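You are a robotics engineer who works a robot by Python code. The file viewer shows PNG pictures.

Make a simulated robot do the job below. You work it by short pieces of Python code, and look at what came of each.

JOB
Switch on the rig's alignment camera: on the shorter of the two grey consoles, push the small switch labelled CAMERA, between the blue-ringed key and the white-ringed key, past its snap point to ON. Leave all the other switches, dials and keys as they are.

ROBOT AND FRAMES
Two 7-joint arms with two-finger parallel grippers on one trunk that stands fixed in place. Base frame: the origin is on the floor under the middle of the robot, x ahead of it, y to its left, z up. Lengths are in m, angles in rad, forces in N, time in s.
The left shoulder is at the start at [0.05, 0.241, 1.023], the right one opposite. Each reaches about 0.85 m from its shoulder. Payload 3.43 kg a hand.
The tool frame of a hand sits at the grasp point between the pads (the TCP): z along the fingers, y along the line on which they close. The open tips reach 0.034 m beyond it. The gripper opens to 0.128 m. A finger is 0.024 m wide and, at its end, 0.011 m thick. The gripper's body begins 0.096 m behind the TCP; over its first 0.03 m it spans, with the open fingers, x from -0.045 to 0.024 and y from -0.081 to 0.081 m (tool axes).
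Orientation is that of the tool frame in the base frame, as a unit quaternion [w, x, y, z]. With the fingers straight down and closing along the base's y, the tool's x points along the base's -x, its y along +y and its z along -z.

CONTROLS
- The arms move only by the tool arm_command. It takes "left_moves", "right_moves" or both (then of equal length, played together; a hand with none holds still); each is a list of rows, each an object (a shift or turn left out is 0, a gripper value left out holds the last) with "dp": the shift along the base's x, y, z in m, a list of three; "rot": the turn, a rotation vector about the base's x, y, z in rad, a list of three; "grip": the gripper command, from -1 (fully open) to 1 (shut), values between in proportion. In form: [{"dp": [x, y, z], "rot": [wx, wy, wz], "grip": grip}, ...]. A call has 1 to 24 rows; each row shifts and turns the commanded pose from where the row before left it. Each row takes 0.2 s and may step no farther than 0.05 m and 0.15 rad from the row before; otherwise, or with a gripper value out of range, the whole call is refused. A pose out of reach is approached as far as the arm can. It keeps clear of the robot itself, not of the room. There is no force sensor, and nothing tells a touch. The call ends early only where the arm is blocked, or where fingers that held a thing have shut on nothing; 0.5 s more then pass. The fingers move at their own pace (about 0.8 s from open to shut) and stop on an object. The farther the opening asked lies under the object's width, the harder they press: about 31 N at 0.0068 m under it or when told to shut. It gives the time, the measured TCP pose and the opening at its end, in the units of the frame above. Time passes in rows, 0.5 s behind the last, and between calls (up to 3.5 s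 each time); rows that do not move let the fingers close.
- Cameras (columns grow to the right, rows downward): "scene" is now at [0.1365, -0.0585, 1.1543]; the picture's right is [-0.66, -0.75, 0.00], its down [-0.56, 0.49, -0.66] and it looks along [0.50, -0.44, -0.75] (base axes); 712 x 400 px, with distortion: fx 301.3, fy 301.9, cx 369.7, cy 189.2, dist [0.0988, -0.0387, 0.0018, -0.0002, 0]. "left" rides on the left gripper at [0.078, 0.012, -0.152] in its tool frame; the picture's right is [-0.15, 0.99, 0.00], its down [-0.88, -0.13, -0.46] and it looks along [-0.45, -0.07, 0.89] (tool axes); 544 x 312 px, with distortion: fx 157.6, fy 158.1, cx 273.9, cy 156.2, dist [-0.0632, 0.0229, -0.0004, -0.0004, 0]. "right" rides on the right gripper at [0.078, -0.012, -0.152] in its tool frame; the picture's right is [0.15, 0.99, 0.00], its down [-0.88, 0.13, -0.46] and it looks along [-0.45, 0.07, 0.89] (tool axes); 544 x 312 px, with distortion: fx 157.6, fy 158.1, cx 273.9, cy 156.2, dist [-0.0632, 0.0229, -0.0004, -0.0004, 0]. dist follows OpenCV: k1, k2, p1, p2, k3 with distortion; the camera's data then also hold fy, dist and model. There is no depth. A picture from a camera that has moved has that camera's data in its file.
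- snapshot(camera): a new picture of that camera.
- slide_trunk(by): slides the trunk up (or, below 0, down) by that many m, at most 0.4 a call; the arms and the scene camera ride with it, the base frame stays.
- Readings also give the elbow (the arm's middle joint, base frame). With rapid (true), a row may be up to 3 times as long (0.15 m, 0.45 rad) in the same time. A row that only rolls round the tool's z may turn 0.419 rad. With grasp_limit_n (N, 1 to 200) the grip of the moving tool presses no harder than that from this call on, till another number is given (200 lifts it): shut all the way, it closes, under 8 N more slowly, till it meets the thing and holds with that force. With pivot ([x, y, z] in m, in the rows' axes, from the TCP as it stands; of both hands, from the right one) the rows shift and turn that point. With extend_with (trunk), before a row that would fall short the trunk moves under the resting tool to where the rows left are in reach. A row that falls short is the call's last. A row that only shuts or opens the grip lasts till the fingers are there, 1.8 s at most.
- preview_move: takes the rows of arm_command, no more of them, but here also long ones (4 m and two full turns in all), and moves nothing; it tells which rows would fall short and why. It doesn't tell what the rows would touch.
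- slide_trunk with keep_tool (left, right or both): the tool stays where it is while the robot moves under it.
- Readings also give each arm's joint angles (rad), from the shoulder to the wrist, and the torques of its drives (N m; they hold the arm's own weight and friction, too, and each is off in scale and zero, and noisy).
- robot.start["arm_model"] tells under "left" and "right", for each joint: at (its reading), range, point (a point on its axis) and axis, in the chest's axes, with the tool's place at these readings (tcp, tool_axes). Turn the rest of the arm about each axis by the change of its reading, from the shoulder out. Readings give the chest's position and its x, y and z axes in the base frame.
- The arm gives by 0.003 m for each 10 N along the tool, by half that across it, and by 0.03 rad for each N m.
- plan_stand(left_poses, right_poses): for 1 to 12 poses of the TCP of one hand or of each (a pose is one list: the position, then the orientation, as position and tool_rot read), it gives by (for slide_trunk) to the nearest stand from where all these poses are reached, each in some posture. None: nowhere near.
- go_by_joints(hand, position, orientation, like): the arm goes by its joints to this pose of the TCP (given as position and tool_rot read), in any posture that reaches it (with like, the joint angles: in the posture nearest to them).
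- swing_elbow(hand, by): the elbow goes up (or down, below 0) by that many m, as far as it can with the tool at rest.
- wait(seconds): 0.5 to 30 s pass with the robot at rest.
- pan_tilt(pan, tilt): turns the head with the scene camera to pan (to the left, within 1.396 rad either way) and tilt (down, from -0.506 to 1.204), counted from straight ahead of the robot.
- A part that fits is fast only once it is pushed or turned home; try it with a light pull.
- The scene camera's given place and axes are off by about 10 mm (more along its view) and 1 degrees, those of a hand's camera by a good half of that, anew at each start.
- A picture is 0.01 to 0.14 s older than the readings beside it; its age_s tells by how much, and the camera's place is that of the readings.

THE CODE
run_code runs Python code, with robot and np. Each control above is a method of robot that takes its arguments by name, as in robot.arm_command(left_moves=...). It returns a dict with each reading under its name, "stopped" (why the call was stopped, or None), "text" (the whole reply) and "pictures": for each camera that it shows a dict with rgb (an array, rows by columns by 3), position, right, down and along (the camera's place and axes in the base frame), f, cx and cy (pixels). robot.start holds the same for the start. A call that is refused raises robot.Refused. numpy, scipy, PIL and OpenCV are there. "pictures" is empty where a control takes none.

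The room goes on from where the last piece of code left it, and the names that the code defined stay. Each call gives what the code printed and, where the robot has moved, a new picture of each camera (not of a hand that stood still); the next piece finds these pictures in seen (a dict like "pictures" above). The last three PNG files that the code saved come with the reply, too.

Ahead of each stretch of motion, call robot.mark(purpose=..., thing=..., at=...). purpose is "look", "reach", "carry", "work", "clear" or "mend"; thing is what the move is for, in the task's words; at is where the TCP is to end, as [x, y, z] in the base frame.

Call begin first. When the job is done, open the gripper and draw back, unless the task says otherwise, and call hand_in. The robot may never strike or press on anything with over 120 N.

Request:
begin()

```text
The code runs in /workdir/runs/start0.
time_s: 0.0
left_position: [0.4397, -0.0181, 1.0079]
left_tool_rot: [-0.001, -0.002, 1.0, 0.0]
left_opening: 0.1277
left_joint angles: [2.075, 0.089, -1.553, 1.25, -1.107, 1.778, -1.925]
left_joint torques: [13.11, 3.68, 5.67, -2.18, 0.13, 0.09, 0.12]
left_elbow: [0.3205, 0.2466, 1.1735]
right_position: [0.25, -0.3635, 1.0235]
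right_tool_rot: [0.001, 0.0, 1.0, 0.0]
right_opening: 0.1281
right_joint angles: [0.374, 1.97, 0.314, 2.124, -0.841, 1.906, -2.471]
right_joint torques: [2.86, 8.9, 4.05, -2.31, -0.06, 0.06, 0.01]
right_elbow: [0.0245, -0.5235, 1.1473]
trunk travel left (down, up): [-0.194, 0.207]
chest position: [0.0003, -0.0, 1.0224]
chest axes: [[1.0, 0.0002, 0.0], [-0.0002, 1.0, 0.0], [0.0, 0.0, 1.0]]
head pan, tilt: [-0.723, 0.845]
at 0 s; pictures: scene, right, left
```

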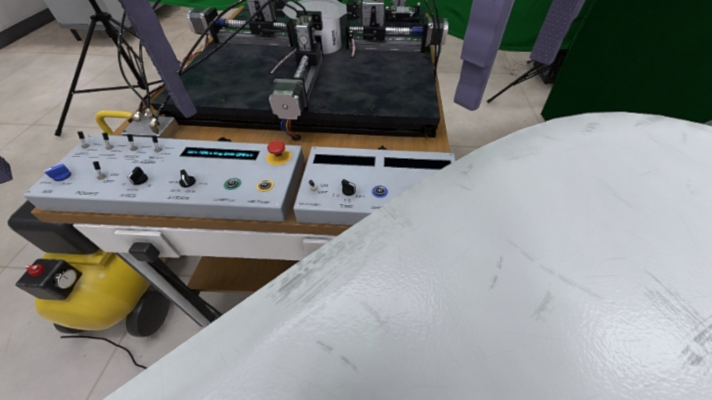

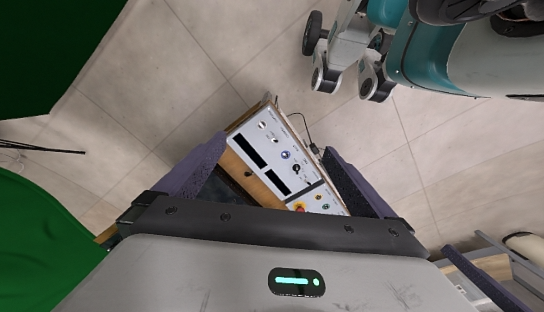

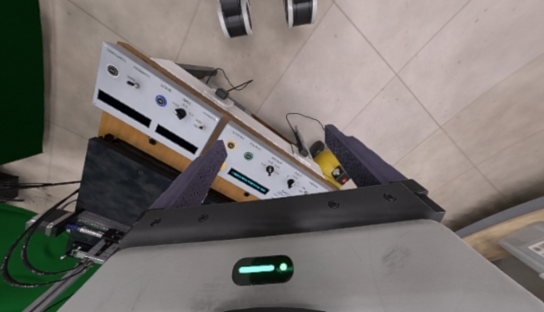

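```python
from PIL import Image
import cv2
P=robot.start['pictures']
for k,p in P.items():
    print(k,{a:(b if a!='rgb' else b.shape) for a,b in p.items()})
print(robot.start['arm_model'])
def crop(p,box,s,name):
    im=Image.fromarray(p['rgb']).crop(box); im=im.resize((im.width*s,im.height*s),Image.BICUBIC); im.save(name)
crop(P['scene'],(270,120,480,250),6,'a.png')
crop(P['left'],(80,30,240,170),7,'b.png')
crop(P['right'],(210,90,350,220),7,'c.png')
```

```text
scene {'position': array([ 0.1365, -0.0585,  1.1543]), 'right': array([-0.6608, -0.7505,  0.    ]), 'down': array([-0.5609,  0.4939, -0.6645]), 'along': array([ 0.4987, -0.4391, -0.7473]), 'f': 301.3, 'cx': 369.7, 'cy': 189.2, 'fy': 301.9, 'dist': array([ 0.0988, -0.0387,  0.0018, -0.0002,  0.    ]), 'model': 'radial', 'age_s': 0.072, 'rgb': (400, 712, 3)}
right {'position': array([ 0.1705, -0.3743,  1.174 ]), 'right': array([-0.1468,  0.9892,  0.001 ]), 'down': array([0.8806, 0.1302, 0.4558]), 'along': array([ 0.4507,  0.0678, -0.8901]), 'f': 157.6, 'cx': 273.9, 'cy': 156.2, 'fy': 158.1, 'dist': array([-0.0632,  0.0229, -0.0004, -0.0004,  0.    ]), 'model': 'radial', 'age_s': 0.078, 'rgb': (312, 544, 3)}
left {'position': array([ 0.361 , -0.008 ,  1.1588]), 'right': array([ 1.451e-01,  9.894e-01, -7.000e-04]), 'down': array([ 0.8804, -0.1288,  0.4564]), 'along': array([ 0.4514, -0.0669, -0.8898]), 'f': 157.6, 'cx': 273.9, 'cy': 156.2, 'fy': 158.1, 'dist': array([-0.0632,  0.0229, -0.0004, -0.0004,  0.    ]), 'model': 'radial', 'age_s': 0.097, 'rgb': (312, 544, 3)}
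{'left': {'at': [2.07467, 0.08866, -1.55369, 1.24983, -1.10689, 1.77814, -1.92527], 'range': [[-1.15192, 2.96706], [-0.40143, 2.56563], [-2.56563, 2.56563], [0.03491, 2.51327], [-2.86234, 2.86234], [-2.00713, 2.00713], [-3.00197, 3.00197]], 'point': [[0.05, 0.1768, 0.0], [0.05, 0.2412, 0.0], [0.1311, 0.2494, 0.0447], [0.3218, 0.2487, 0.1502], [0.3706, 0.1686, 0.1788], [0.4402, -0.0185, 0.2209], [0.4402, -0.0185, 0.1659]], 'axis': [[0.0, -1.0, 0.0], [-0.4828, 0.0, 0.8758], [-0.8723, -0.0886, -0.4809], [0.484, -0.0171, -0.8749], [-0.3409, 0.9171, -0.2065], [0.9373, 0.3485, 0.0004], [-0.0006, 0.0005, 1.0]], 'slides': [False, False, False, False, False, False, False], 'tcp': [0.4403, -0.0186, -0.0151], 'tool_axes': [[-1.0, -0.0015, -0.0006], [-0.0015, 1.0, -0.0005], [0.0006, -0.0005, -1.0]]}, 'right': {'at': [0.3735, 1.97083, 0.31346, 2.12372, -0.84038, 1.90642, -2.47156], 'range': [[-1.15192, 2.96706], [-0.40143, 2.56563], [-2.56563, 2.56563], [0.03491, 2.51327], [-2.86234, 2.86234], [-2.00713, 2.00713], [-3.00197, 3.00197]], 'point': [[0.05, -0.1767, 0.0], [0.05, -0.2411, 0.0], [0.0368, -0.3268, 0.0337], [0.0216, -0.5243, 0.1247], [0.0984, -0.4824, 0.1689], [0.2494, -0.3629, 0.2362], [0.2495, -0.3629, 0.1812]], 'axis': [[0.0, -1.0, 0.0], [-0.931, 0.0, -0.3649], [-0.1421, -0.921, 0.3627], [-0.6068, 0.3705, 0.7032], [0.7402, 0.5859, 0.3299], [-0.6206, 0.7841, 0.0], [0.0005, 0.0004, -1.0]], 'slides': [False, False, False, False, False, False, False], 'tcp': [0.2495, -0.3628, 0.0002], 'tool_axes': [[-1.0, 0.0004, -0.0005], [0.0004, 1.0, 0.0004], [0.0005, 0.0004, -1.0]]}}
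at 0 s; pictures: a.png, b.png, c.png
```

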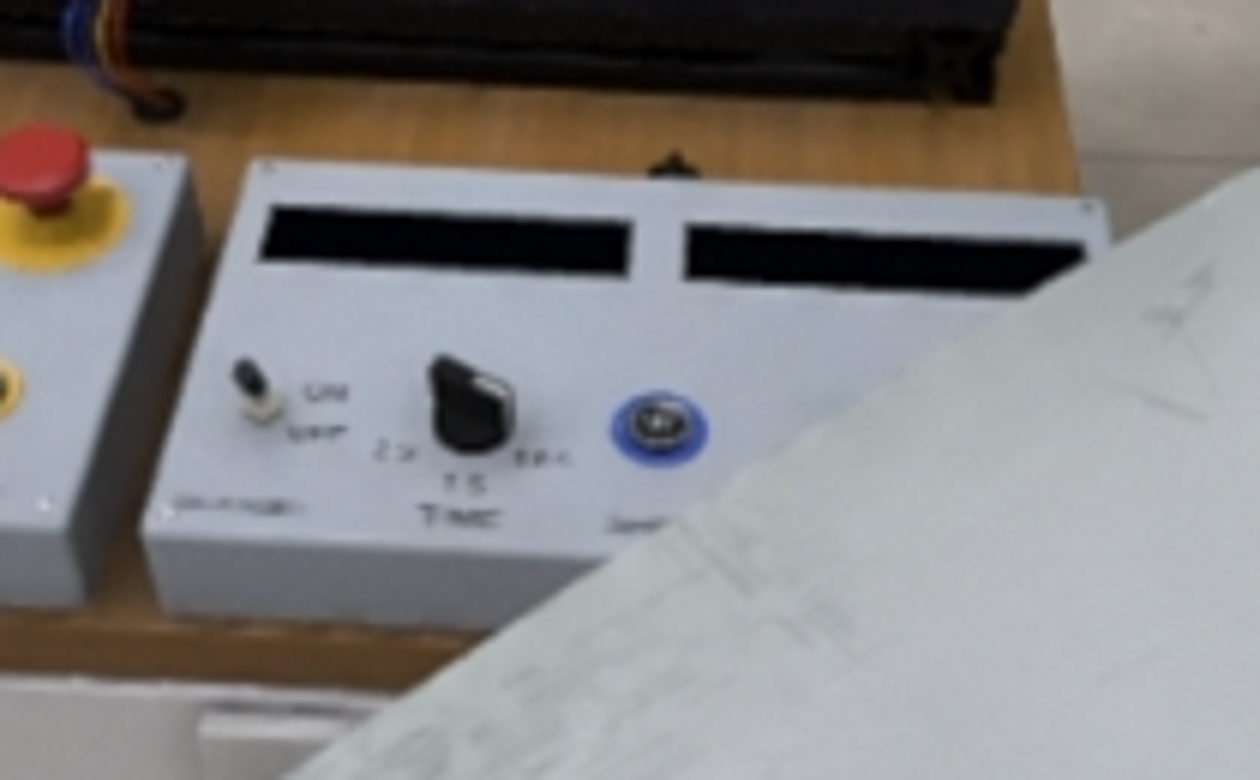

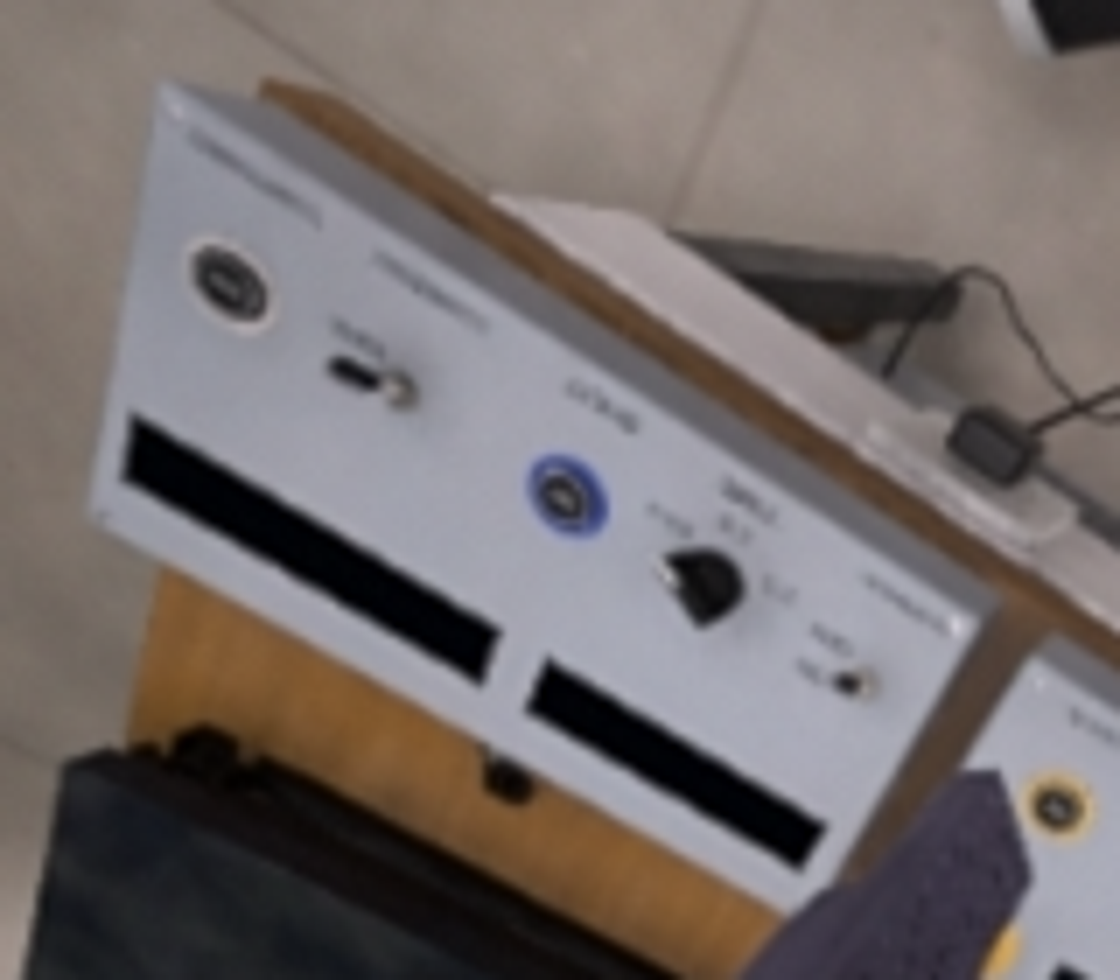

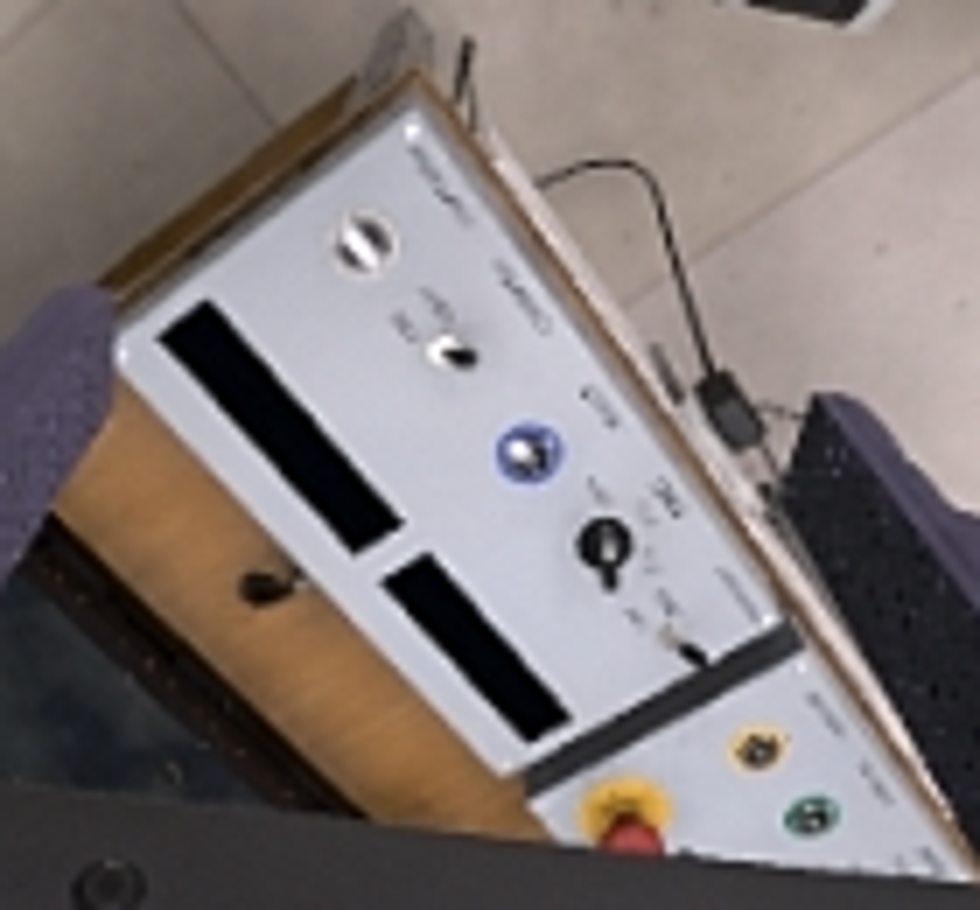

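```python
def ray(p,uv):
    K=np.array([[p['f'],0,p['cx']],[0,p['fy'],p['cy']],[0,0,1]])
    n=cv2.undistortPointsIter(np.array([[uv]],float),K,np.array(p['dist']),None,None,(3,100,1e-9))[0,0]
    d=n[0]*p['right']+n[1]*p['down']+p['along']
    return np.array(p['position']),d/np.linalg.norm(d)
def proj(p,X):
    X=np.atleast_2d(X)-p['position']
    c=np.c_[X@p['right'],X@p['down'],X@p['along']]
    K=np.array([[p['f'],0,p['cx']],[0,p['fy'],p['cy']],[0,0,1]])
    return cv2.projectPoints(c,np.zeros(3),np.zeros(3),K,np.array(p['dist']))[0][:,0]
def tri(rs):
    A=sum(np.eye(3)-np.outer(d,d) for o,d in rs); b=sum((np.eye(3)-np.outer(d,d))@o for o,d in rs)
    X=np.linalg.solve(A,b)
    return X,[np.linalg.norm(np.cross(X-o,d)) for o,d in rs]
B={'scene':(270,120,6),'left':(80,30,7),'right':(210,90,7)}
def uv(c,q): return (B[c][0]+q[0]/B[c][2]-.5,B[c][1]+q[1]/B[c][2]-.5)
F={
'blue':dict(scene=(660,429),left=(567,497),right=(530,455)),
'white':dict(left=(232,283),right=(364,243)),
'sNR':dict(left=(177,107),right=(412,130)),
'sFR':dict(scene=(1088,207),left=(103,518),right=(122,355)),
'sNL':dict(scene=(168,513),left=(958,627),right=(768,622)),
'd2NR':dict(left=(135,413),right=(208,298)),
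'd2FR':dict(left=(122,478),right=(158,338)),
'd2NL':dict(scene=(685,279),left=(502,630),right=(404,523)),
'd2FL':dict(scene=(686,225),left=(483,687),right=(355,555)),
'd1NR':dict(scene=(628,277),left=(549,657),right=(427,552)),
'd1FR':dict(scene=(633,220),left=(527,711),right=(382,582)),
'd1NL':dict(scene=(260,260),left=(828,824),right=(572,717)),
'd1FL':dict(scene=(274,205),left=(803,873),right=(530,744)),
'base':dict(left=(398,387),right=(447,351)),
'tip':dict(left=(339,368),right=(466,358)),
'obase':dict(scene=(262,405),left=(866,683),right=(672,640)),
'otip':dict(scene=(246,368),left=(843,684),right=(699,659)),
}
np.set_printoptions(precision=4,suppress=True)
X={}
for k,v in F.items():
    X[k],e=tri([ray(P[c],uv(c,q)) for c,q in v.items()])
    x2,e2=tri([ray(P[c],uv(c,q)) for c,q in v.items() if c!='scene'])
    print(k,X[k],np.array(e),x2,np.array(e2))
pts=np.array([X[k] for k in F if k not in('base','tip','obase','otip')])
c=pts.mean(0);u,s,vt=np.linalg.svd(pts-c);print(c,vt,s)
```

```text
blue [ 0.377  -0.3037  0.7529] [0.011  0.0081 0.0066] [ 0.3734 -0.3069  0.7446] [0.0038 0.0038]
white [ 0.2906 -0.3885  0.7455] [0.0039 0.0039] [ 0.2906 -0.3885  0.7455] [0.0039 0.0039]
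sNR [ 0.2443 -0.3752  0.7444] [0.0044 0.0044] [ 0.2443 -0.3752  0.7444] [0.0044 0.0044]
sFR [ 0.357  -0.4779  0.752 ] [0.0112 0.0071 0.0067] [ 0.3527 -0.4833  0.7459] [0.003 0.003]
sNL [ 0.4454 -0.1775  0.7527] [0.0103 0.0091 0.0062] [ 0.444  -0.1782  0.7425] [0.0047 0.0047]
d2NR [ 0.3224 -0.4487  0.7452] [0.0037 0.0037] [ 0.3224 -0.4487  0.7452] [0.0037 0.0037]
d2FR [ 0.3419 -0.468   0.7458] [0.0042 0.0042] [ 0.3419 -0.468   0.7458] [0.0042 0.0042]
d2NL [ 0.4186 -0.3529  0.7518] [0.0112 0.0082 0.0064] [ 0.4156 -0.3567  0.7436] [0.0037 0.0037]
d2FL [ 0.4388 -0.3727  0.75  ] [0.0108 0.0079 0.0062] [ 0.4359 -0.3767  0.7428] [0.0037 0.0037]
d1NR [ 0.432  -0.3406  0.7508] [0.0111 0.0086 0.0063] [ 0.4292 -0.3442  0.7426] [0.0042 0.0042]
d1FR [ 0.4505 -0.3591  0.7516] [0.0108 0.0081 0.0061] [ 0.448  -0.3628  0.7436] [0.0038 0.0038]
d1NL [ 0.5164 -0.2571  0.7494] [0.0106 0.0085 0.0059] [ 0.5155 -0.2594  0.7403] [0.0041 0.0041]
d1FL [ 0.5356 -0.2752  0.75  ] [0.0098 0.0077 0.0053] [ 0.5349 -0.2775  0.7418] [0.0036 0.0036]
base [ 0.3296 -0.3492  0.7468] [0.0046 0.0046] [ 0.3296 -0.3492  0.7468] [0.0046 0.0046]
tip [ 0.3225 -0.3434  0.7728] [0.0034 0.0034] [ 0.3225 -0.3434  0.7728] [0.0034 0.0034]
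obase [ 0.4612 -0.22    0.7529] [0.0107 0.0096 0.0062] [ 0.4599 -0.2214  0.7429] [0.005 0.005]
otip [ 0.4536 -0.2144  0.7786] [0.011  0.0084 0.0065] [ 0.4519 -0.2161  0.7689] [0.0038 0.0038]
[ 0.3977 -0.3536  0.7494] [[ 0.7024  0.7116  0.0175]
 [-0.7115  0.7026 -0.0106]
 [-0.0198 -0.005   0.9998]] [0.3778 0.1827 0.0081]
at 0 s; pictures: none, as the robot has not moved
```

```python
from scipy.spatial.transform import Rotation as Rot
crop(P['right'],(0,0,544,312),3,'a.png')
crop(P['scene'],(400,0,640,140),5,'b.png')
crop(P['scene'],(80,0,320,140),5,'c.png')
d=np.array([0.711,-0.703,0])
cur=np.array(robot.start['right_position'])
hov=np.array([0.3225,-0.3434,0.85])-d*0.03
for ang in (45,-45,-135):
    r=robot.preview_move(right_moves=[dict(dp=list(hov-cur),rot=[0,0,np.radians(ang)],grip=1),dict(dp=[0,0,-0.055]),dict(dp=list(d*0.04))])
    print(ang,r['text'])
```

```text
45 right hand would fall short: row 3 (row 3: joint 1, 7 at its end (1 is at the shoulder); short by 0.039 m and 0.0 rad; another posture of the arm reaches the last pose; with extend_with the robot looks for a place from which the rows are in reach)
-45 every row is in reach
-135 every row is in reach
at 0 s; pictures: scene, a.png, b.png, c.png
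```

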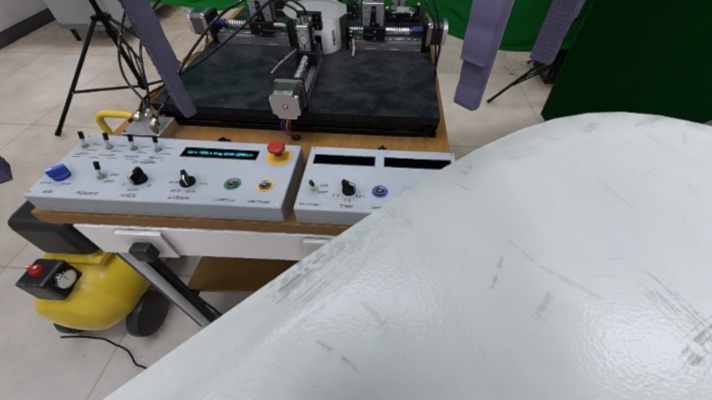

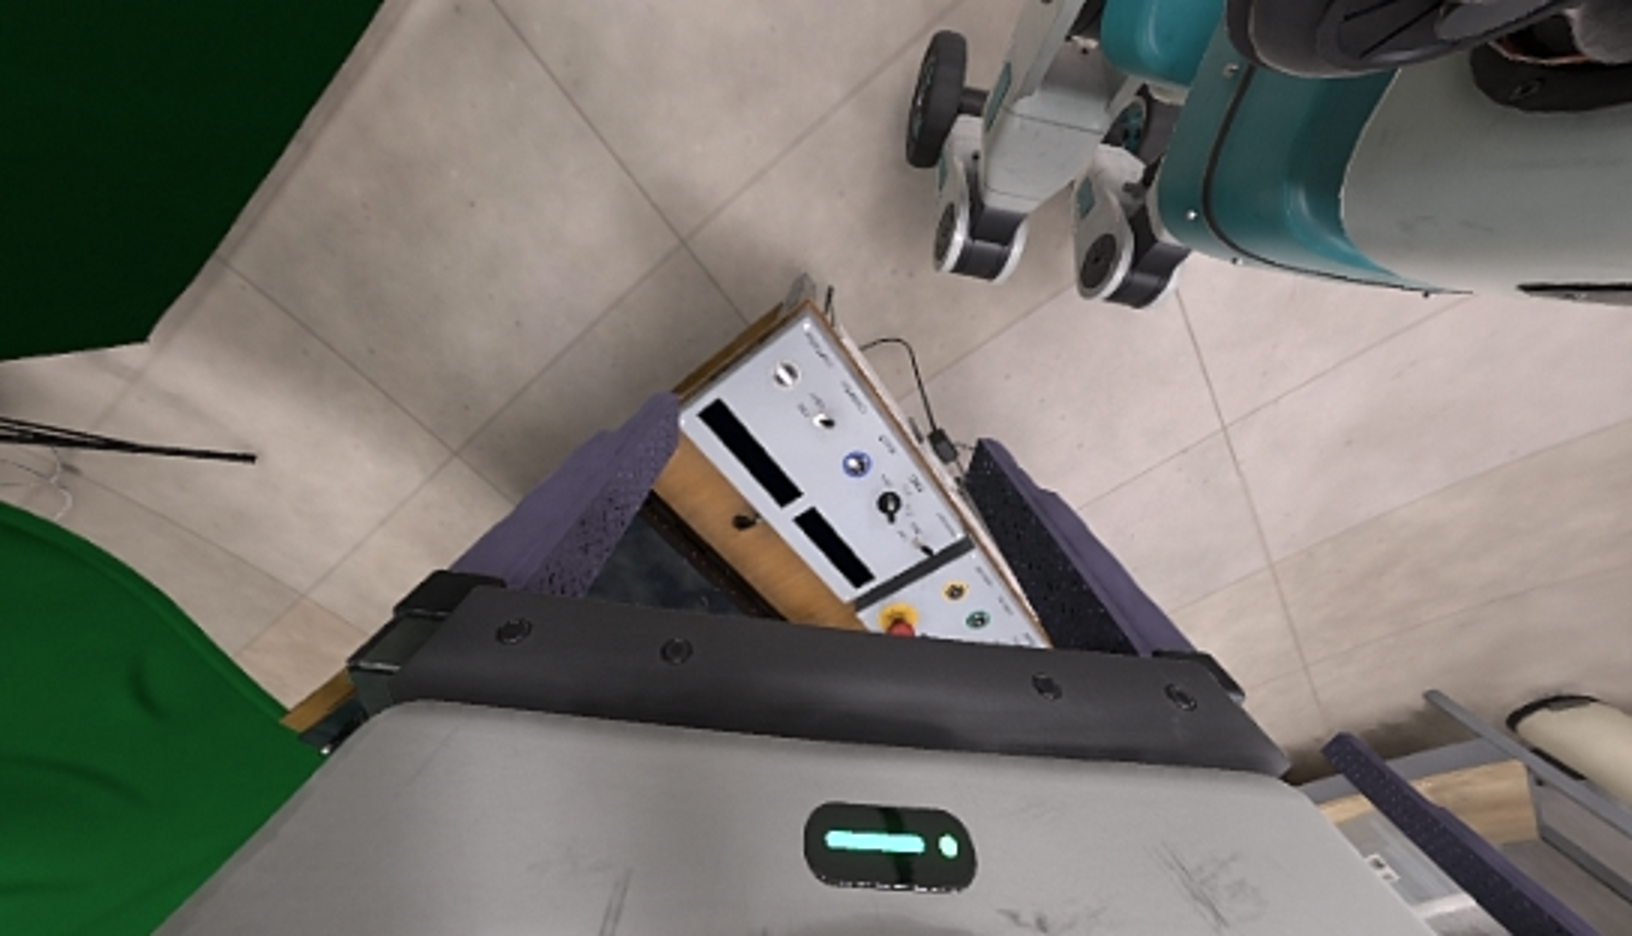

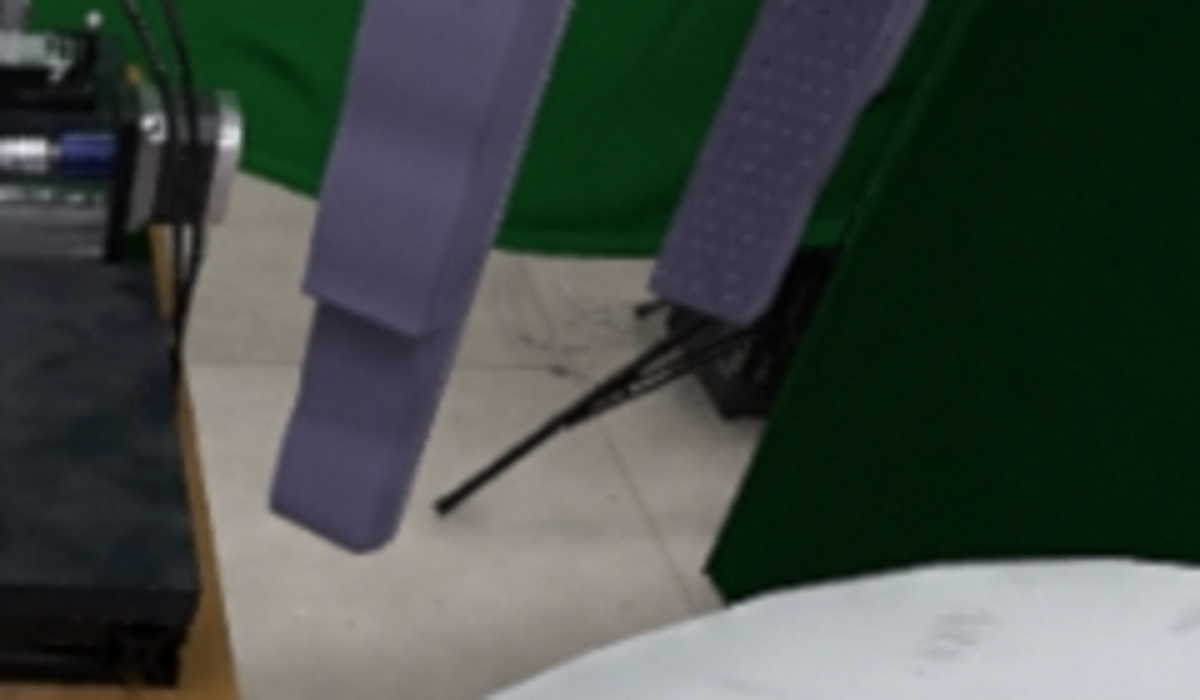

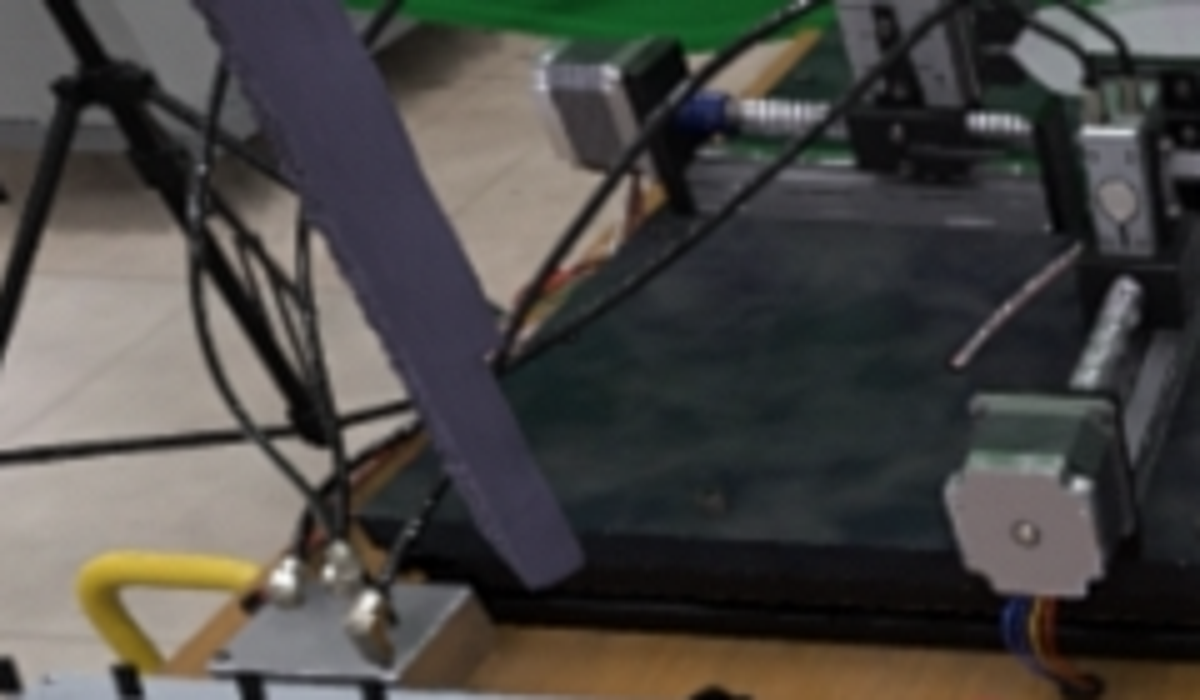

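```python
M=robot.start['arm_model']['right']
def fk(q):
    R=np.eye(3);t=np.zeros(3);el=None
    for i in range(7):
        a=np.array(M['axis'][i]);p=np.array(M['point'][i])
        Ri=Rot.from_rotvec(a/np.linalg.norm(a)*(q[i]-M['at'][i])).as_matrix()
        if i==3: el=R@p+t
        t=R@(p-Ri@p)+t;R=R@Ri
    ch=np.array([0.0003,0,1.0224])
    return R@np.array(M['tcp'])+t+ch,R@np.array(M['tool_axes']).T,el+ch
def track(q,p1,R1,n=60):
    q=np.array(q,float)
    for k in range(n):
        p,R,_=fk(q);e=np.r_[p1-p,Rot.from_matrix(R1@R.T).as_rotvec()]/max(1,(n-10-k))
        J=np.zeros((6,7))
        for i in range(7):
            dq=q.copy();dq[i]+=1e-5;p2,R2,_=fk(dq);J[:,i]=np.r_[p2-p,Rot.from_matrix(R2@R.T).as_rotvec()]/1e-5
        q+=np.linalg.pinv(J)@e
    return q
R0=np.diag([-1.,1,-1])
for ang in (45,30,15,0,-45,-135):
    q=track(M['at'],hov+[0,0,-0.055]+d*0.03,Rot.from_euler('z',ang,degrees=True).as_matrix()@R0)
    print(ang,q,fk(q)[2])
for ang in (15,25,35):
    r=robot.preview_move(right_moves=[dict(dp=list(hov-cur),rot=[0,0,np.radians(ang)],grip=1),dict(dp=[0,0,-0.055]),dict(dp=list(d*0.04))])
    print(ang,r['text'])
print(robot.start.keys())
crop(P['right'],(190,115,250,175),14,'a.png')
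crop(P['right'],(305,130,365,190),14,'b.png')
crop(P['right'],(250,115,300,165),18,'c.png')
```

```text
45 [-0.3572  1.8918  0.255   2.2811 -1.4141  1.2878 -3.1413] [ 0.1044 -0.5338  1.1118]
30 [-0.3495  1.9014  0.2428  2.281  -1.4093  1.2777 -2.8813] [ 0.1046 -0.5328  1.1146]
15 [-0.3413  1.9123  0.2294  2.281  -1.4038  1.2663 -2.6216] [ 0.1049 -0.5318  1.1178]
0 [-0.3327  1.9251  0.2147  2.281  -1.3974  1.253  -2.3623] [ 0.1052 -0.5304  1.1215]
-45 [-0.3034  1.9814  0.159   2.2811 -1.3685  1.195  -1.5888] [ 0.107  -0.5241  1.1374]
-135 [-0.2646  2.2622 -0.0155  2.2816 -1.1989  0.9167 -0.1117] [ 0.1213 -0.4802  1.2078]
15 every row is in reach
25 every row is in reach
35 every row is in reach
dict_keys(['stopped', 'text', 'time_s', 'left_position', 'left_tool_rot', 'left_opening', 'left_joint angles', 'left_joint torques', 'left_elbow', 'right_position', 'right_tool_rot', 'right_opening', 'right_joint angles', 'right_joint torques', 'right_elbow', 'trunk travel left (down, up)', 'chest position', 'chest axes', 'head pan, tilt', 'pictures', 'arm_model'])
at 0 s; pictures: scene, a.png, b.png, c.png
```

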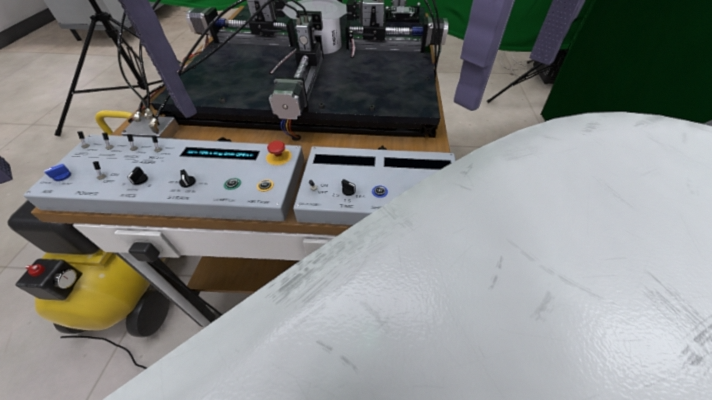

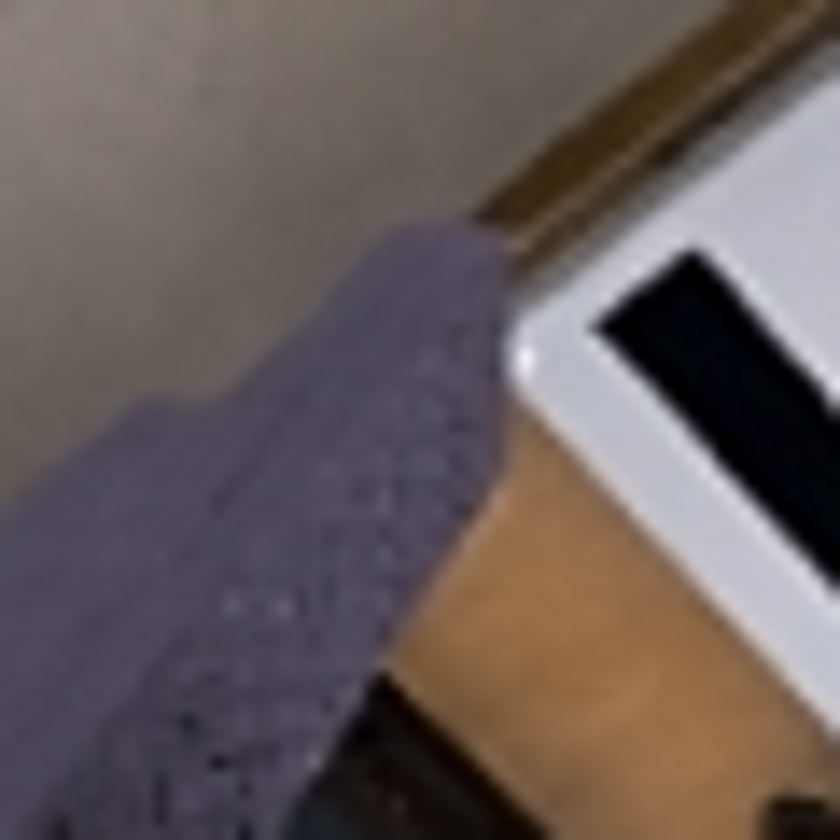

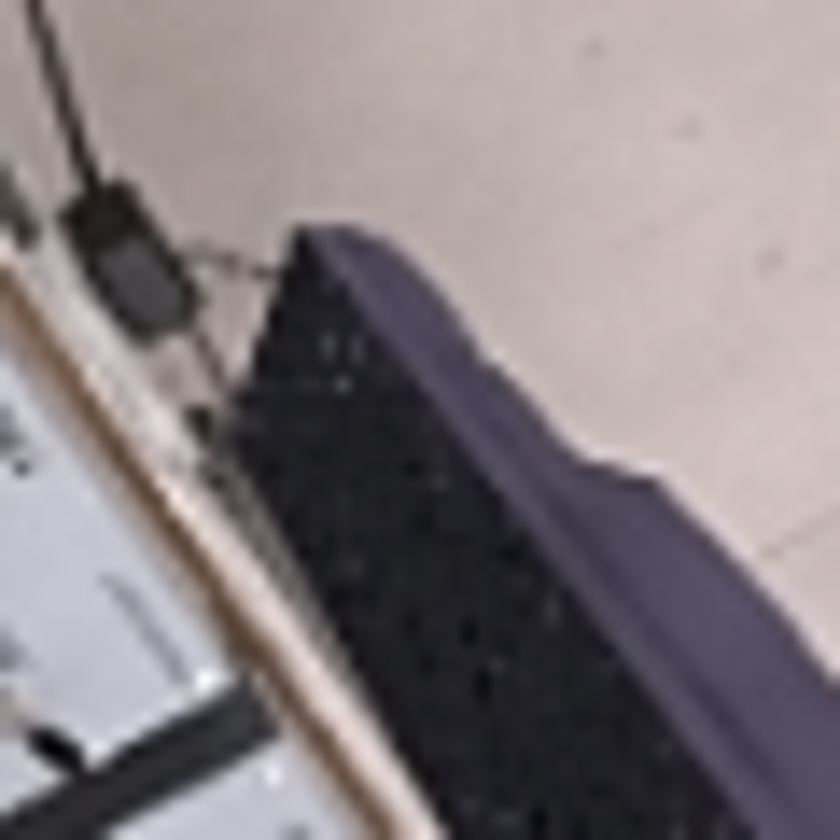

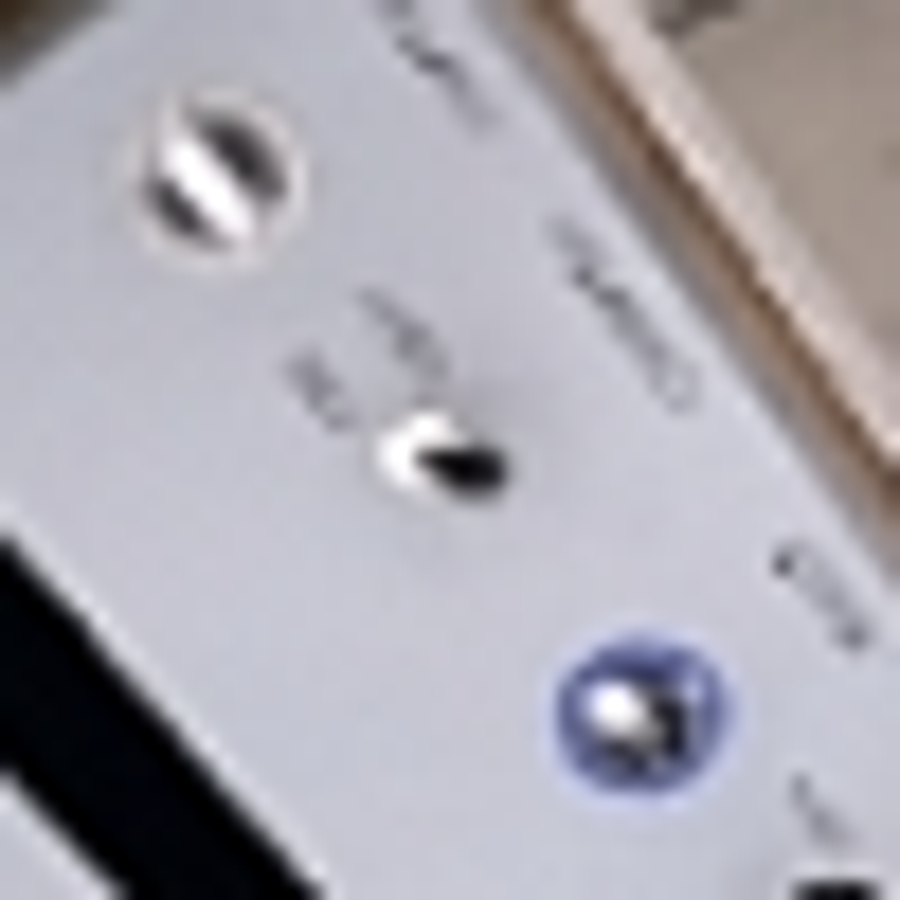

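```python
def rows(dp,rot=(0,0,0),n=8,grip=None):
    t=np.linspace(0,1,n+1);s=np.diff(3*t**2-2*t**3)
    out=[]
    for k in s:
        r=dict(dp=[float(x) for x in np.array(dp)*k],rot=[float(x) for x in np.array(rot)*k])
        if grip is not None:r['grip']=grip
        out.append(r)
    return out
hov=np.array([0.3225,-0.3434,0.84])-d*0.028
robot.mark(purpose='reach',thing='CAMERA switch',at=[float(x) for x in hov])
r1=robot.arm_command(right_moves=rows(hov-cur,[0,0,np.radians(25)],8,1))
print(r1['text'])
```

```text
time_s: 2.2
left_position: [0.4396, -0.0182, 1.0079]
left_tool_rot: [-0.001, -0.002, 1.0, 0.0]
left_opening: 0.1277
left_joint angles: [2.073, 0.089, -1.555, 1.253, -1.108, 1.777, -1.923]
left_joint torques: [12.99, 4.05, 5.8, -2.24, 0.13, 0.09, 0.14]
left_elbow: [0.3205, 0.2466, 1.1735]
right_position: [0.3022, -0.3224, 0.8376]
right_tool_rot: [0.0, -0.216, 0.976, -0.001]
right_opening: 0.0001
right_joint angles: [-0.199, 1.937, 0.26, 2.36, -1.281, 1.353, -2.737]
right_joint torques: [4.86, 9.27, 4.83, -0.46, -0.16, -0.01, 0.05]
right_elbow: [0.0899, -0.5296, 1.1346]
right joints allow a turn about the tool's z of: [6.109, -0.175]
trunk travel left (down, up): [-0.194, 0.207]
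chest position: [0.0005, 0.0004, 1.0226]
chest axes: [[1.0, 0.0, 0.0002], [0.0, 1.0, 0.0001], [-0.0002, -0.0001, 1.0]]
head pan, tilt: [-0.723, 0.845]
at 2 s; pictures: scene, right
```

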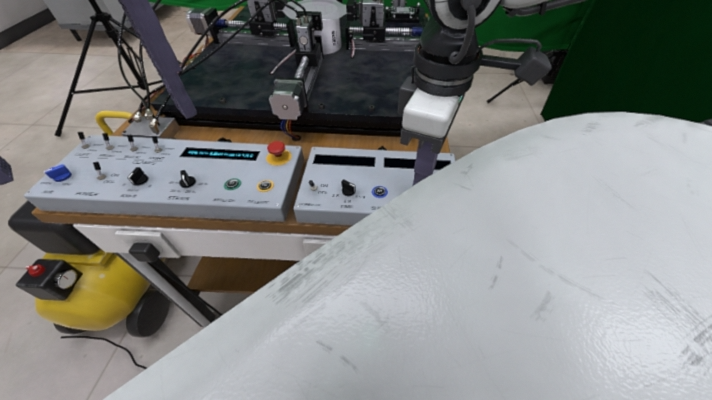

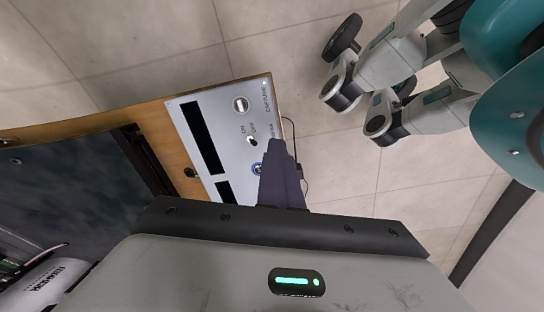

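```python
s1=robot.snapshot(camera='right');p1=s1['pictures']['right'];print(s1['text'])
print({a:b for a,b in p1.items() if a!='rgb'})
l1=robot.snapshot(camera='left')['pictures']['left']
crop(p1,(155,65,305,215),7,'a.png')
crop(p1,(228,110,298,180),14,'b.png')
crop(l1,(80,0,240,140),7,'c.png')
print(proj(p1,np.array([X['base'],X['tip'],X['white']])))
```

```text
taken
{'position': array([ 0.2356, -0.3651,  0.989 ]), 'right': array([-0.5511,  0.8344, -0.    ]), 'down': array([0.7432, 0.4909, 0.4546]), 'along': array([ 0.3793,  0.2505, -0.8907]), 'f': 157.6, 'cx': 273.9, 'cy': 156.2, 'fy': 158.1, 'dist': array([-0.0632,  0.0229, -0.0004, -0.0004,  0.    ]), 'model': 'radial', 'age_s': 0.069}
[[250.1888 136.1555]
 [253.5985 140.4642]
 [240.3793 101.279 ]]
at 2 s; pictures: a.png, b.png, c.png
```

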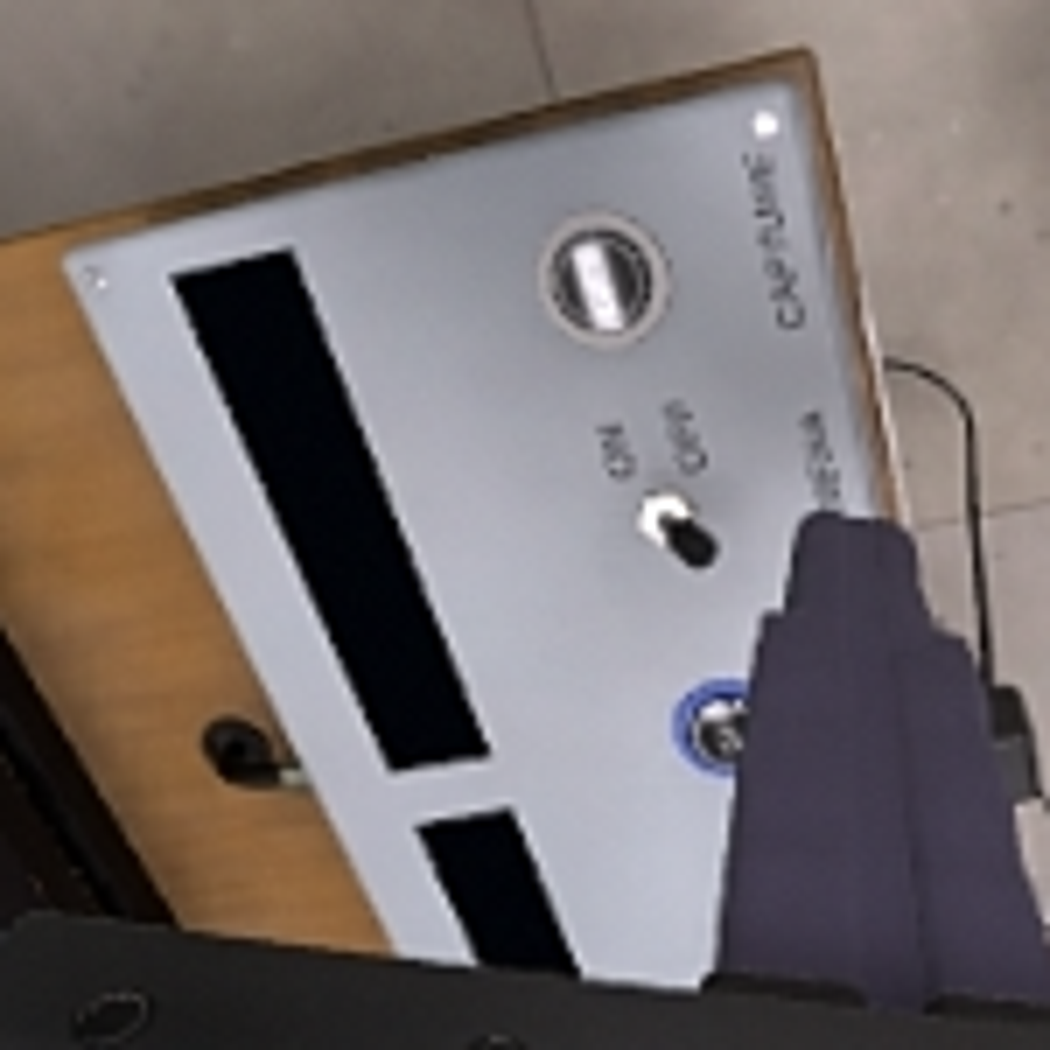

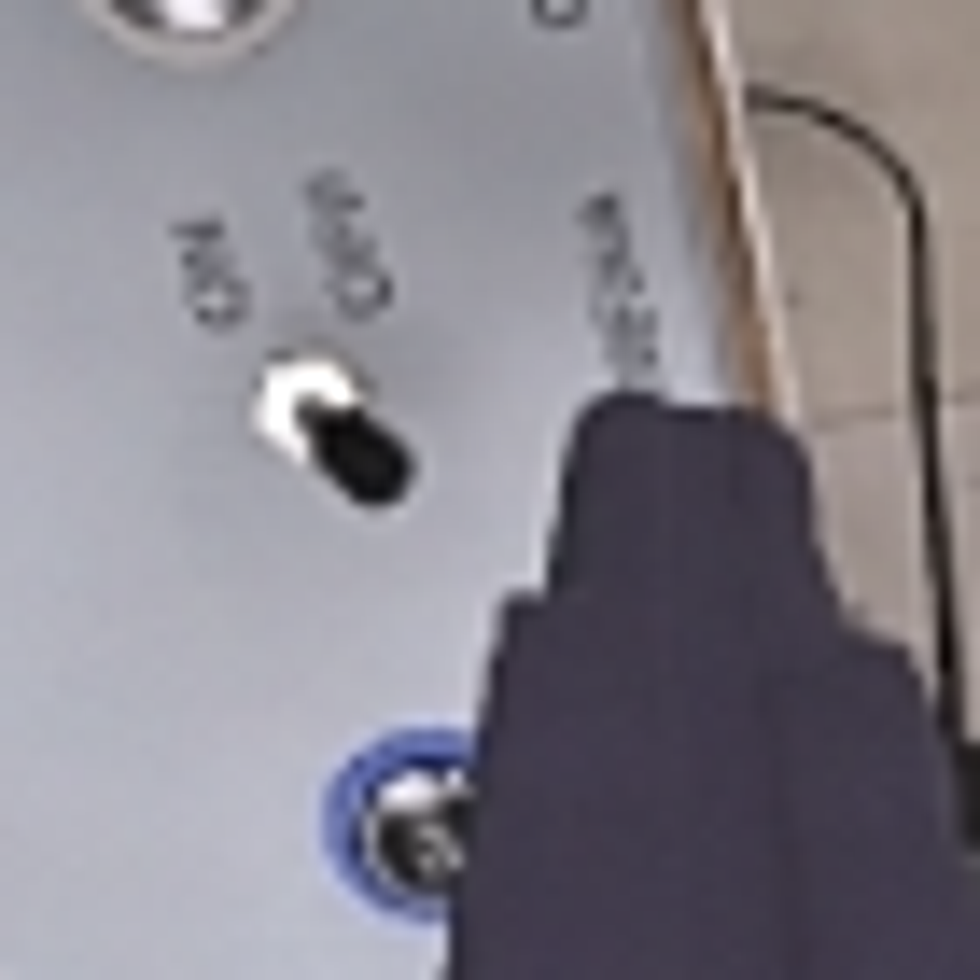

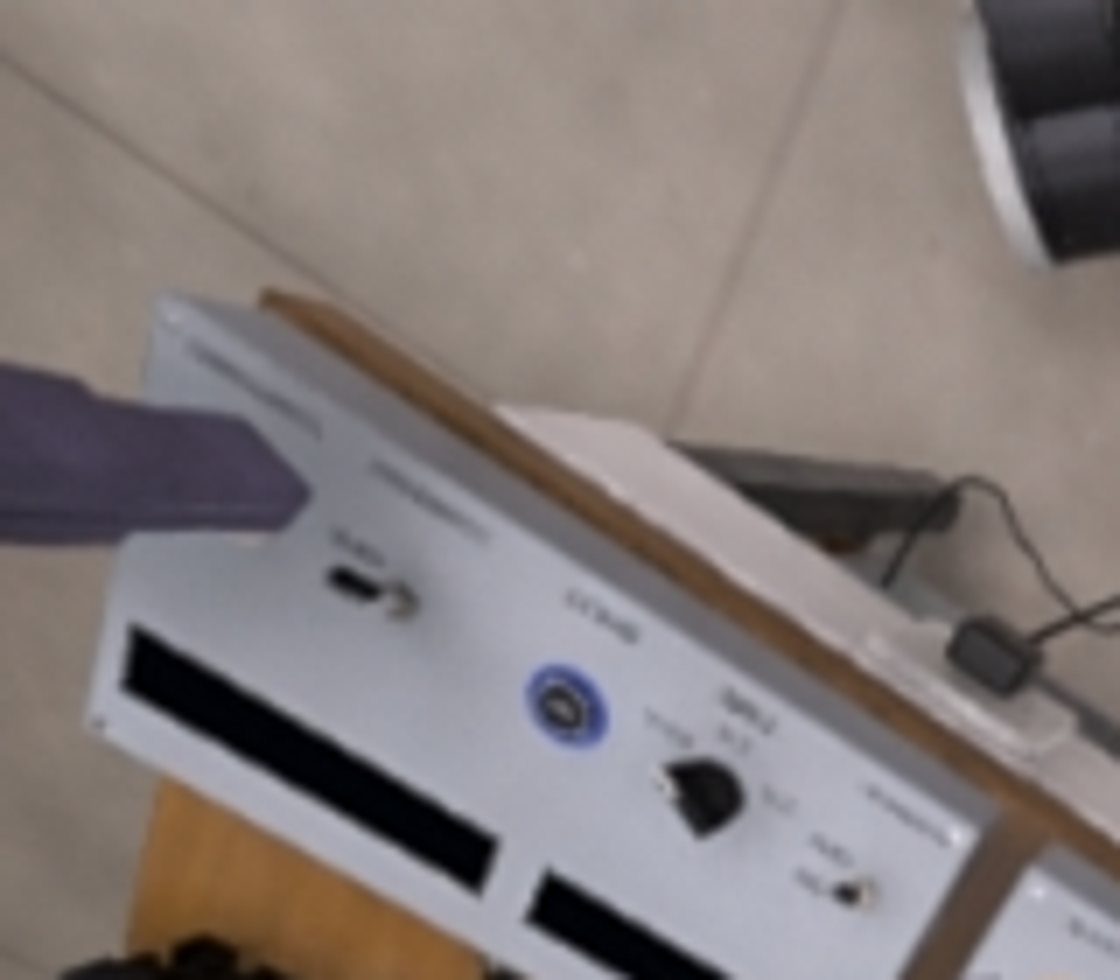

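```python
from scipy.optimize import least_squares
def cu(b,q): return np.array((b[0]+q[0]/b[2]-.5,b[1]+q[1]/b[2]-.5))
obs=[]
for k,v in F.items():
    for c,q in v.items(): obs.append((c,P[c],k,np.array(uv(c,q))))
b=(155,65,7)
for k,q in dict(white=(604,279),sNR=(765,122),sFR=(97,279),d2NR=(294,247),d2FR=(169,275),d2NL=(493,756),d2FL=(390,773),d1NR=(511,807),d1FR=(414,826)).items(): obs.append(('right',p1,k,cu(b,q)))
b=(228,110,14)
for k,q in dict(base=(310,410),tip=(377,470),blue=(430,825)).items(): obs.append(('right',p1,k,cu(b,q)))
def tool(r,x):
    w,a,b_,c=r['right_tool_rot'];return np.array(r['right_position'])+Rot.from_quat([a,b_,c,w]).apply(x)
S=robot.start
fix=[('right',P['right'],tool(S,[.012,-.064,.034]),cu((190,115,14),(510,232))),
('right',P['right'],tool(S,[-.012,-.064,.034]),cu((190,115,14),(505,470))),
('right',P['right'],tool(S,[.012,.064,.034]),cu((305,130,14),(298,226))),
('right',P['right'],tool(S,[-.012,.064,.034]),cu((305,130,14),(222,440))),
('right',p1,tool(r1,[.012,0,.034]),cu((228,110,14),(688,400))),
('left',l1,tool(r1,[-.012,.009,.034]),cu((80,0,7),(314,492))),
('left',l1,tool(r1,[.012,.009,.034]),cu((80,0,7),(247,418))),
('left',l1,tool(r1,[-.012,-.009,.034]),cu((80,0,7),(277,528))),
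('scene',P['scene'],tool(S,[-.012,-.064,.034]),cu((400,0,5),(647,290))),
('scene',P['scene'],tool(S,[.012,-.064,.034]),cu((400,0,5),(745,325))),
('scene',P['scene'],tool(S,[.012,.064,.034]),cu((400,0,5),(390,542))),
]
cams=['scene','left','right']
def adj(p,e):
    A=np.c_[p['right'],p['down'],p['along']];A2=A@Rot.from_rotvec(e[3:]).as_matrix()
    q=dict(p);q['position']=p['position']+A@e[:3];q['right'],q['down'],q['along']=A2.T;return q
def solve():
    keys=list(X)
    flat=[k for k in keys if k[0]=='d' or k in('blue','white')]
    def res(x):
        E={c:x[6*i:6*i+6] for i,c in enumerate(cams)};Y=dict(zip(keys,x[19:].reshape(-1,3)))
        r=[]
        for c,p,k,q in obs:r+=list((proj(adj(p,E[c]),Y[k])[0]-q)/0.4)
        for c,p,y,q in fix:r+=list((proj(adj(p,E[c]),y)[0]-q)/0.8)
        for c in cams:
            s=1 if c=='scene' else .55
            r+=list(E[c][:3]/(.008*s))+list(E[c][3:]/(.014*s))
        r+=[(Y[k][2]-x[18])/.001 for k in flat]
        return np.array(r)
    o=least_squares(res,np.r_[np.zeros(18),.745,np.array([X[k] for k in keys]).ravel()],x_scale=.01)
    sd=np.sqrt(np.diag(np.linalg.inv(o.jac.T@o.jac)))
    E={c:o.x[6*i:6*i+6] for i,c in enumerate(cams)};Y=dict(zip(keys,o.x[19:].reshape(-1,3)))
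    print('rms',np.sqrt(np.mean(o.fun**2)),E,'z',o.x[18],sd[18])
    for k,s in zip(keys,sd[19:].reshape(-1,3)):print(k,Y[k],s)
    print(o.fun[2*len(obs):2*len(obs)+2*len(fix)].reshape(-1,2)*.8)
    return E,Y
E,Y=solve()
a=Y['d1NL']+Y['d1FL']-Y['d2NR']-Y['d2FR'];a/=np.linalg.norm(a);print(a,Y['tip']-Y['base'],Y['otip']-Y['obase'])
```

```text
rms 0.5731007970993315 {'scene': array([ 0.0108,  0.0116, -0.0163, -0.001 , -0.0037, -0.0056]), 'left': array([-0.0001,  0.0054,  0.001 , -0.0071,  0.0018,  0.0003]), 'right': array([-0.006 , -0.0016, -0.0048, -0.0041,  0.0148, -0.0017])} z 0.7422095990432499 0.0012710678599599367
blue [ 0.3785 -0.3073  0.7422] [0.0009 0.0007 0.0013]
white [ 0.2951 -0.3899  0.7422] [0.0007 0.0007 0.0013]
sNR [ 0.2485 -0.3773  0.7408] [0.0006 0.0007 0.0015]
sFR [ 0.3576 -0.4852  0.742 ] [0.0011 0.0013 0.0017]
sNL [ 0.4481 -0.1761  0.7435] [0.0015 0.0012 0.0021]
d2NR [ 0.327  -0.4503  0.7418] [0.0009 0.001  0.0014]
d2FR [ 0.3473 -0.4711  0.742 ] [0.001  0.0011 0.0015]
d2NL [ 0.4209 -0.3562  0.7428] [0.0011 0.0009 0.0014]
d2FL [ 0.4417 -0.3766  0.7419] [0.0012 0.0009 0.0014]
d1NR [ 0.4345 -0.3439  0.742 ] [0.0011 0.0009 0.0014]
d1FR [ 0.4543 -0.3636  0.7423] [0.0013 0.0009 0.0014]
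d1NL [ 0.5206 -0.257   0.7423] [0.0017 0.0012 0.0016]
d1FL [ 0.5405 -0.2758  0.7424] [0.0018 0.0013 0.0016]
base [ 0.3349 -0.3502  0.7447] [0.0008 0.0007 0.0014]
tip [ 0.327  -0.3435  0.7709] [0.0007 0.0007 0.0012]
obase [ 0.4643 -0.2197  0.7446] [0.0016 0.0012 0.0021]
otip [ 0.4567 -0.214   0.7712] [0.0015 0.0011 0.0019]
[[ 0.1627  0.3075]
 [ 0.1459  0.7103]
 [-0.9511 -0.1132]
 [-0.6926  0.457 ]
 [ 0.1919 -0.466 ]
 [ 0.5167  0.2601]
 [-1.2438 -0.86  ]
 [ 0.7318  0.5872]
 [-0.2237 -0.5076]
 [ 0.0804 -0.2827]
 [ 0.4872  0.6313]]
[0.7054 0.7088 0.0016] [-0.0078  0.0067  0.0263] [-0.0076  0.0057  0.0266]
at 2 s; pictures: none, as the robot has not moved
```

```python
d=np.array([0.709,-0.705,0]);n=np.array([np.sin(np.radians(25)),-np.cos(np.radians(25)),0])
mid=Y['base']-0.015*n;mid[2]=0.7965
pre=mid-d*0.020
robot.mark(purpose='reach',thing='CAMERA switch',at=[float(x) for x in pre])
r2=robot.arm_command(right_moves=rows(pre-np.array(r1['right_position']),n=4))
print(pre,r2['text'])
p2=robot.snapshot(camera='right')['pictures']['right'];l2=robot.snapshot(camera='left')['pictures']['left']
crop(p2,(228,110,298,180),14,'a.png');crop(l2,(95,45,165,115),14,'b.png')
print((proj(adj(p2,E['right']),np.array([Y['base'],Y['tip']]))+.5-[228,110])*14)
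```

```text
[ 0.3144 -0.3225  0.7965] time_s: 3.4
left_position: [0.4398, -0.0181, 1.0079]
left_tool_rot: [-0.001, -0.002, 1.0, 0.0]
left_opening: 0.1277
left_joint angles: [2.073, 0.089, -1.555, 1.253, -1.108, 1.777, -1.923]
left_joint torques: [13.03, 3.33, 5.73, -2.31, 0.14, 0.11, 0.11]
left_elbow: [0.3205, 0.2466, 1.1735]
right_position: [0.3149, -0.3232, 0.7971]
right_tool_rot: [-0.001, -0.216, 0.976, -0.002]
right_opening: 0.0001
right_joint angles: [-0.386, 1.984, 0.269, 2.328, -1.382, 1.21, -2.721]
right_joint torques: [6.44, 7.58, 4.65, 0.06, -0.11, 0.07, 0.02]
right_elbow: [0.1163, -0.5253, 1.1348]
right joints allow a turn about the tool's z of: [5.934, -0.175]
trunk travel left (down, up): [-0.194, 0.207]
chest position: [0.0007, 0.0005, 1.0226]
chest axes: [[1.0, 0.0, -0.0001], [0.0, 1.0, 0.0], [0.0001, 0.0, 1.0]]
head pan, tilt: [-0.723, 0.845]
[[347.7255 438.2691]
 [423.2716 516.6877]]
at 3 s; pictures: scene, right, a.png, b.png
```

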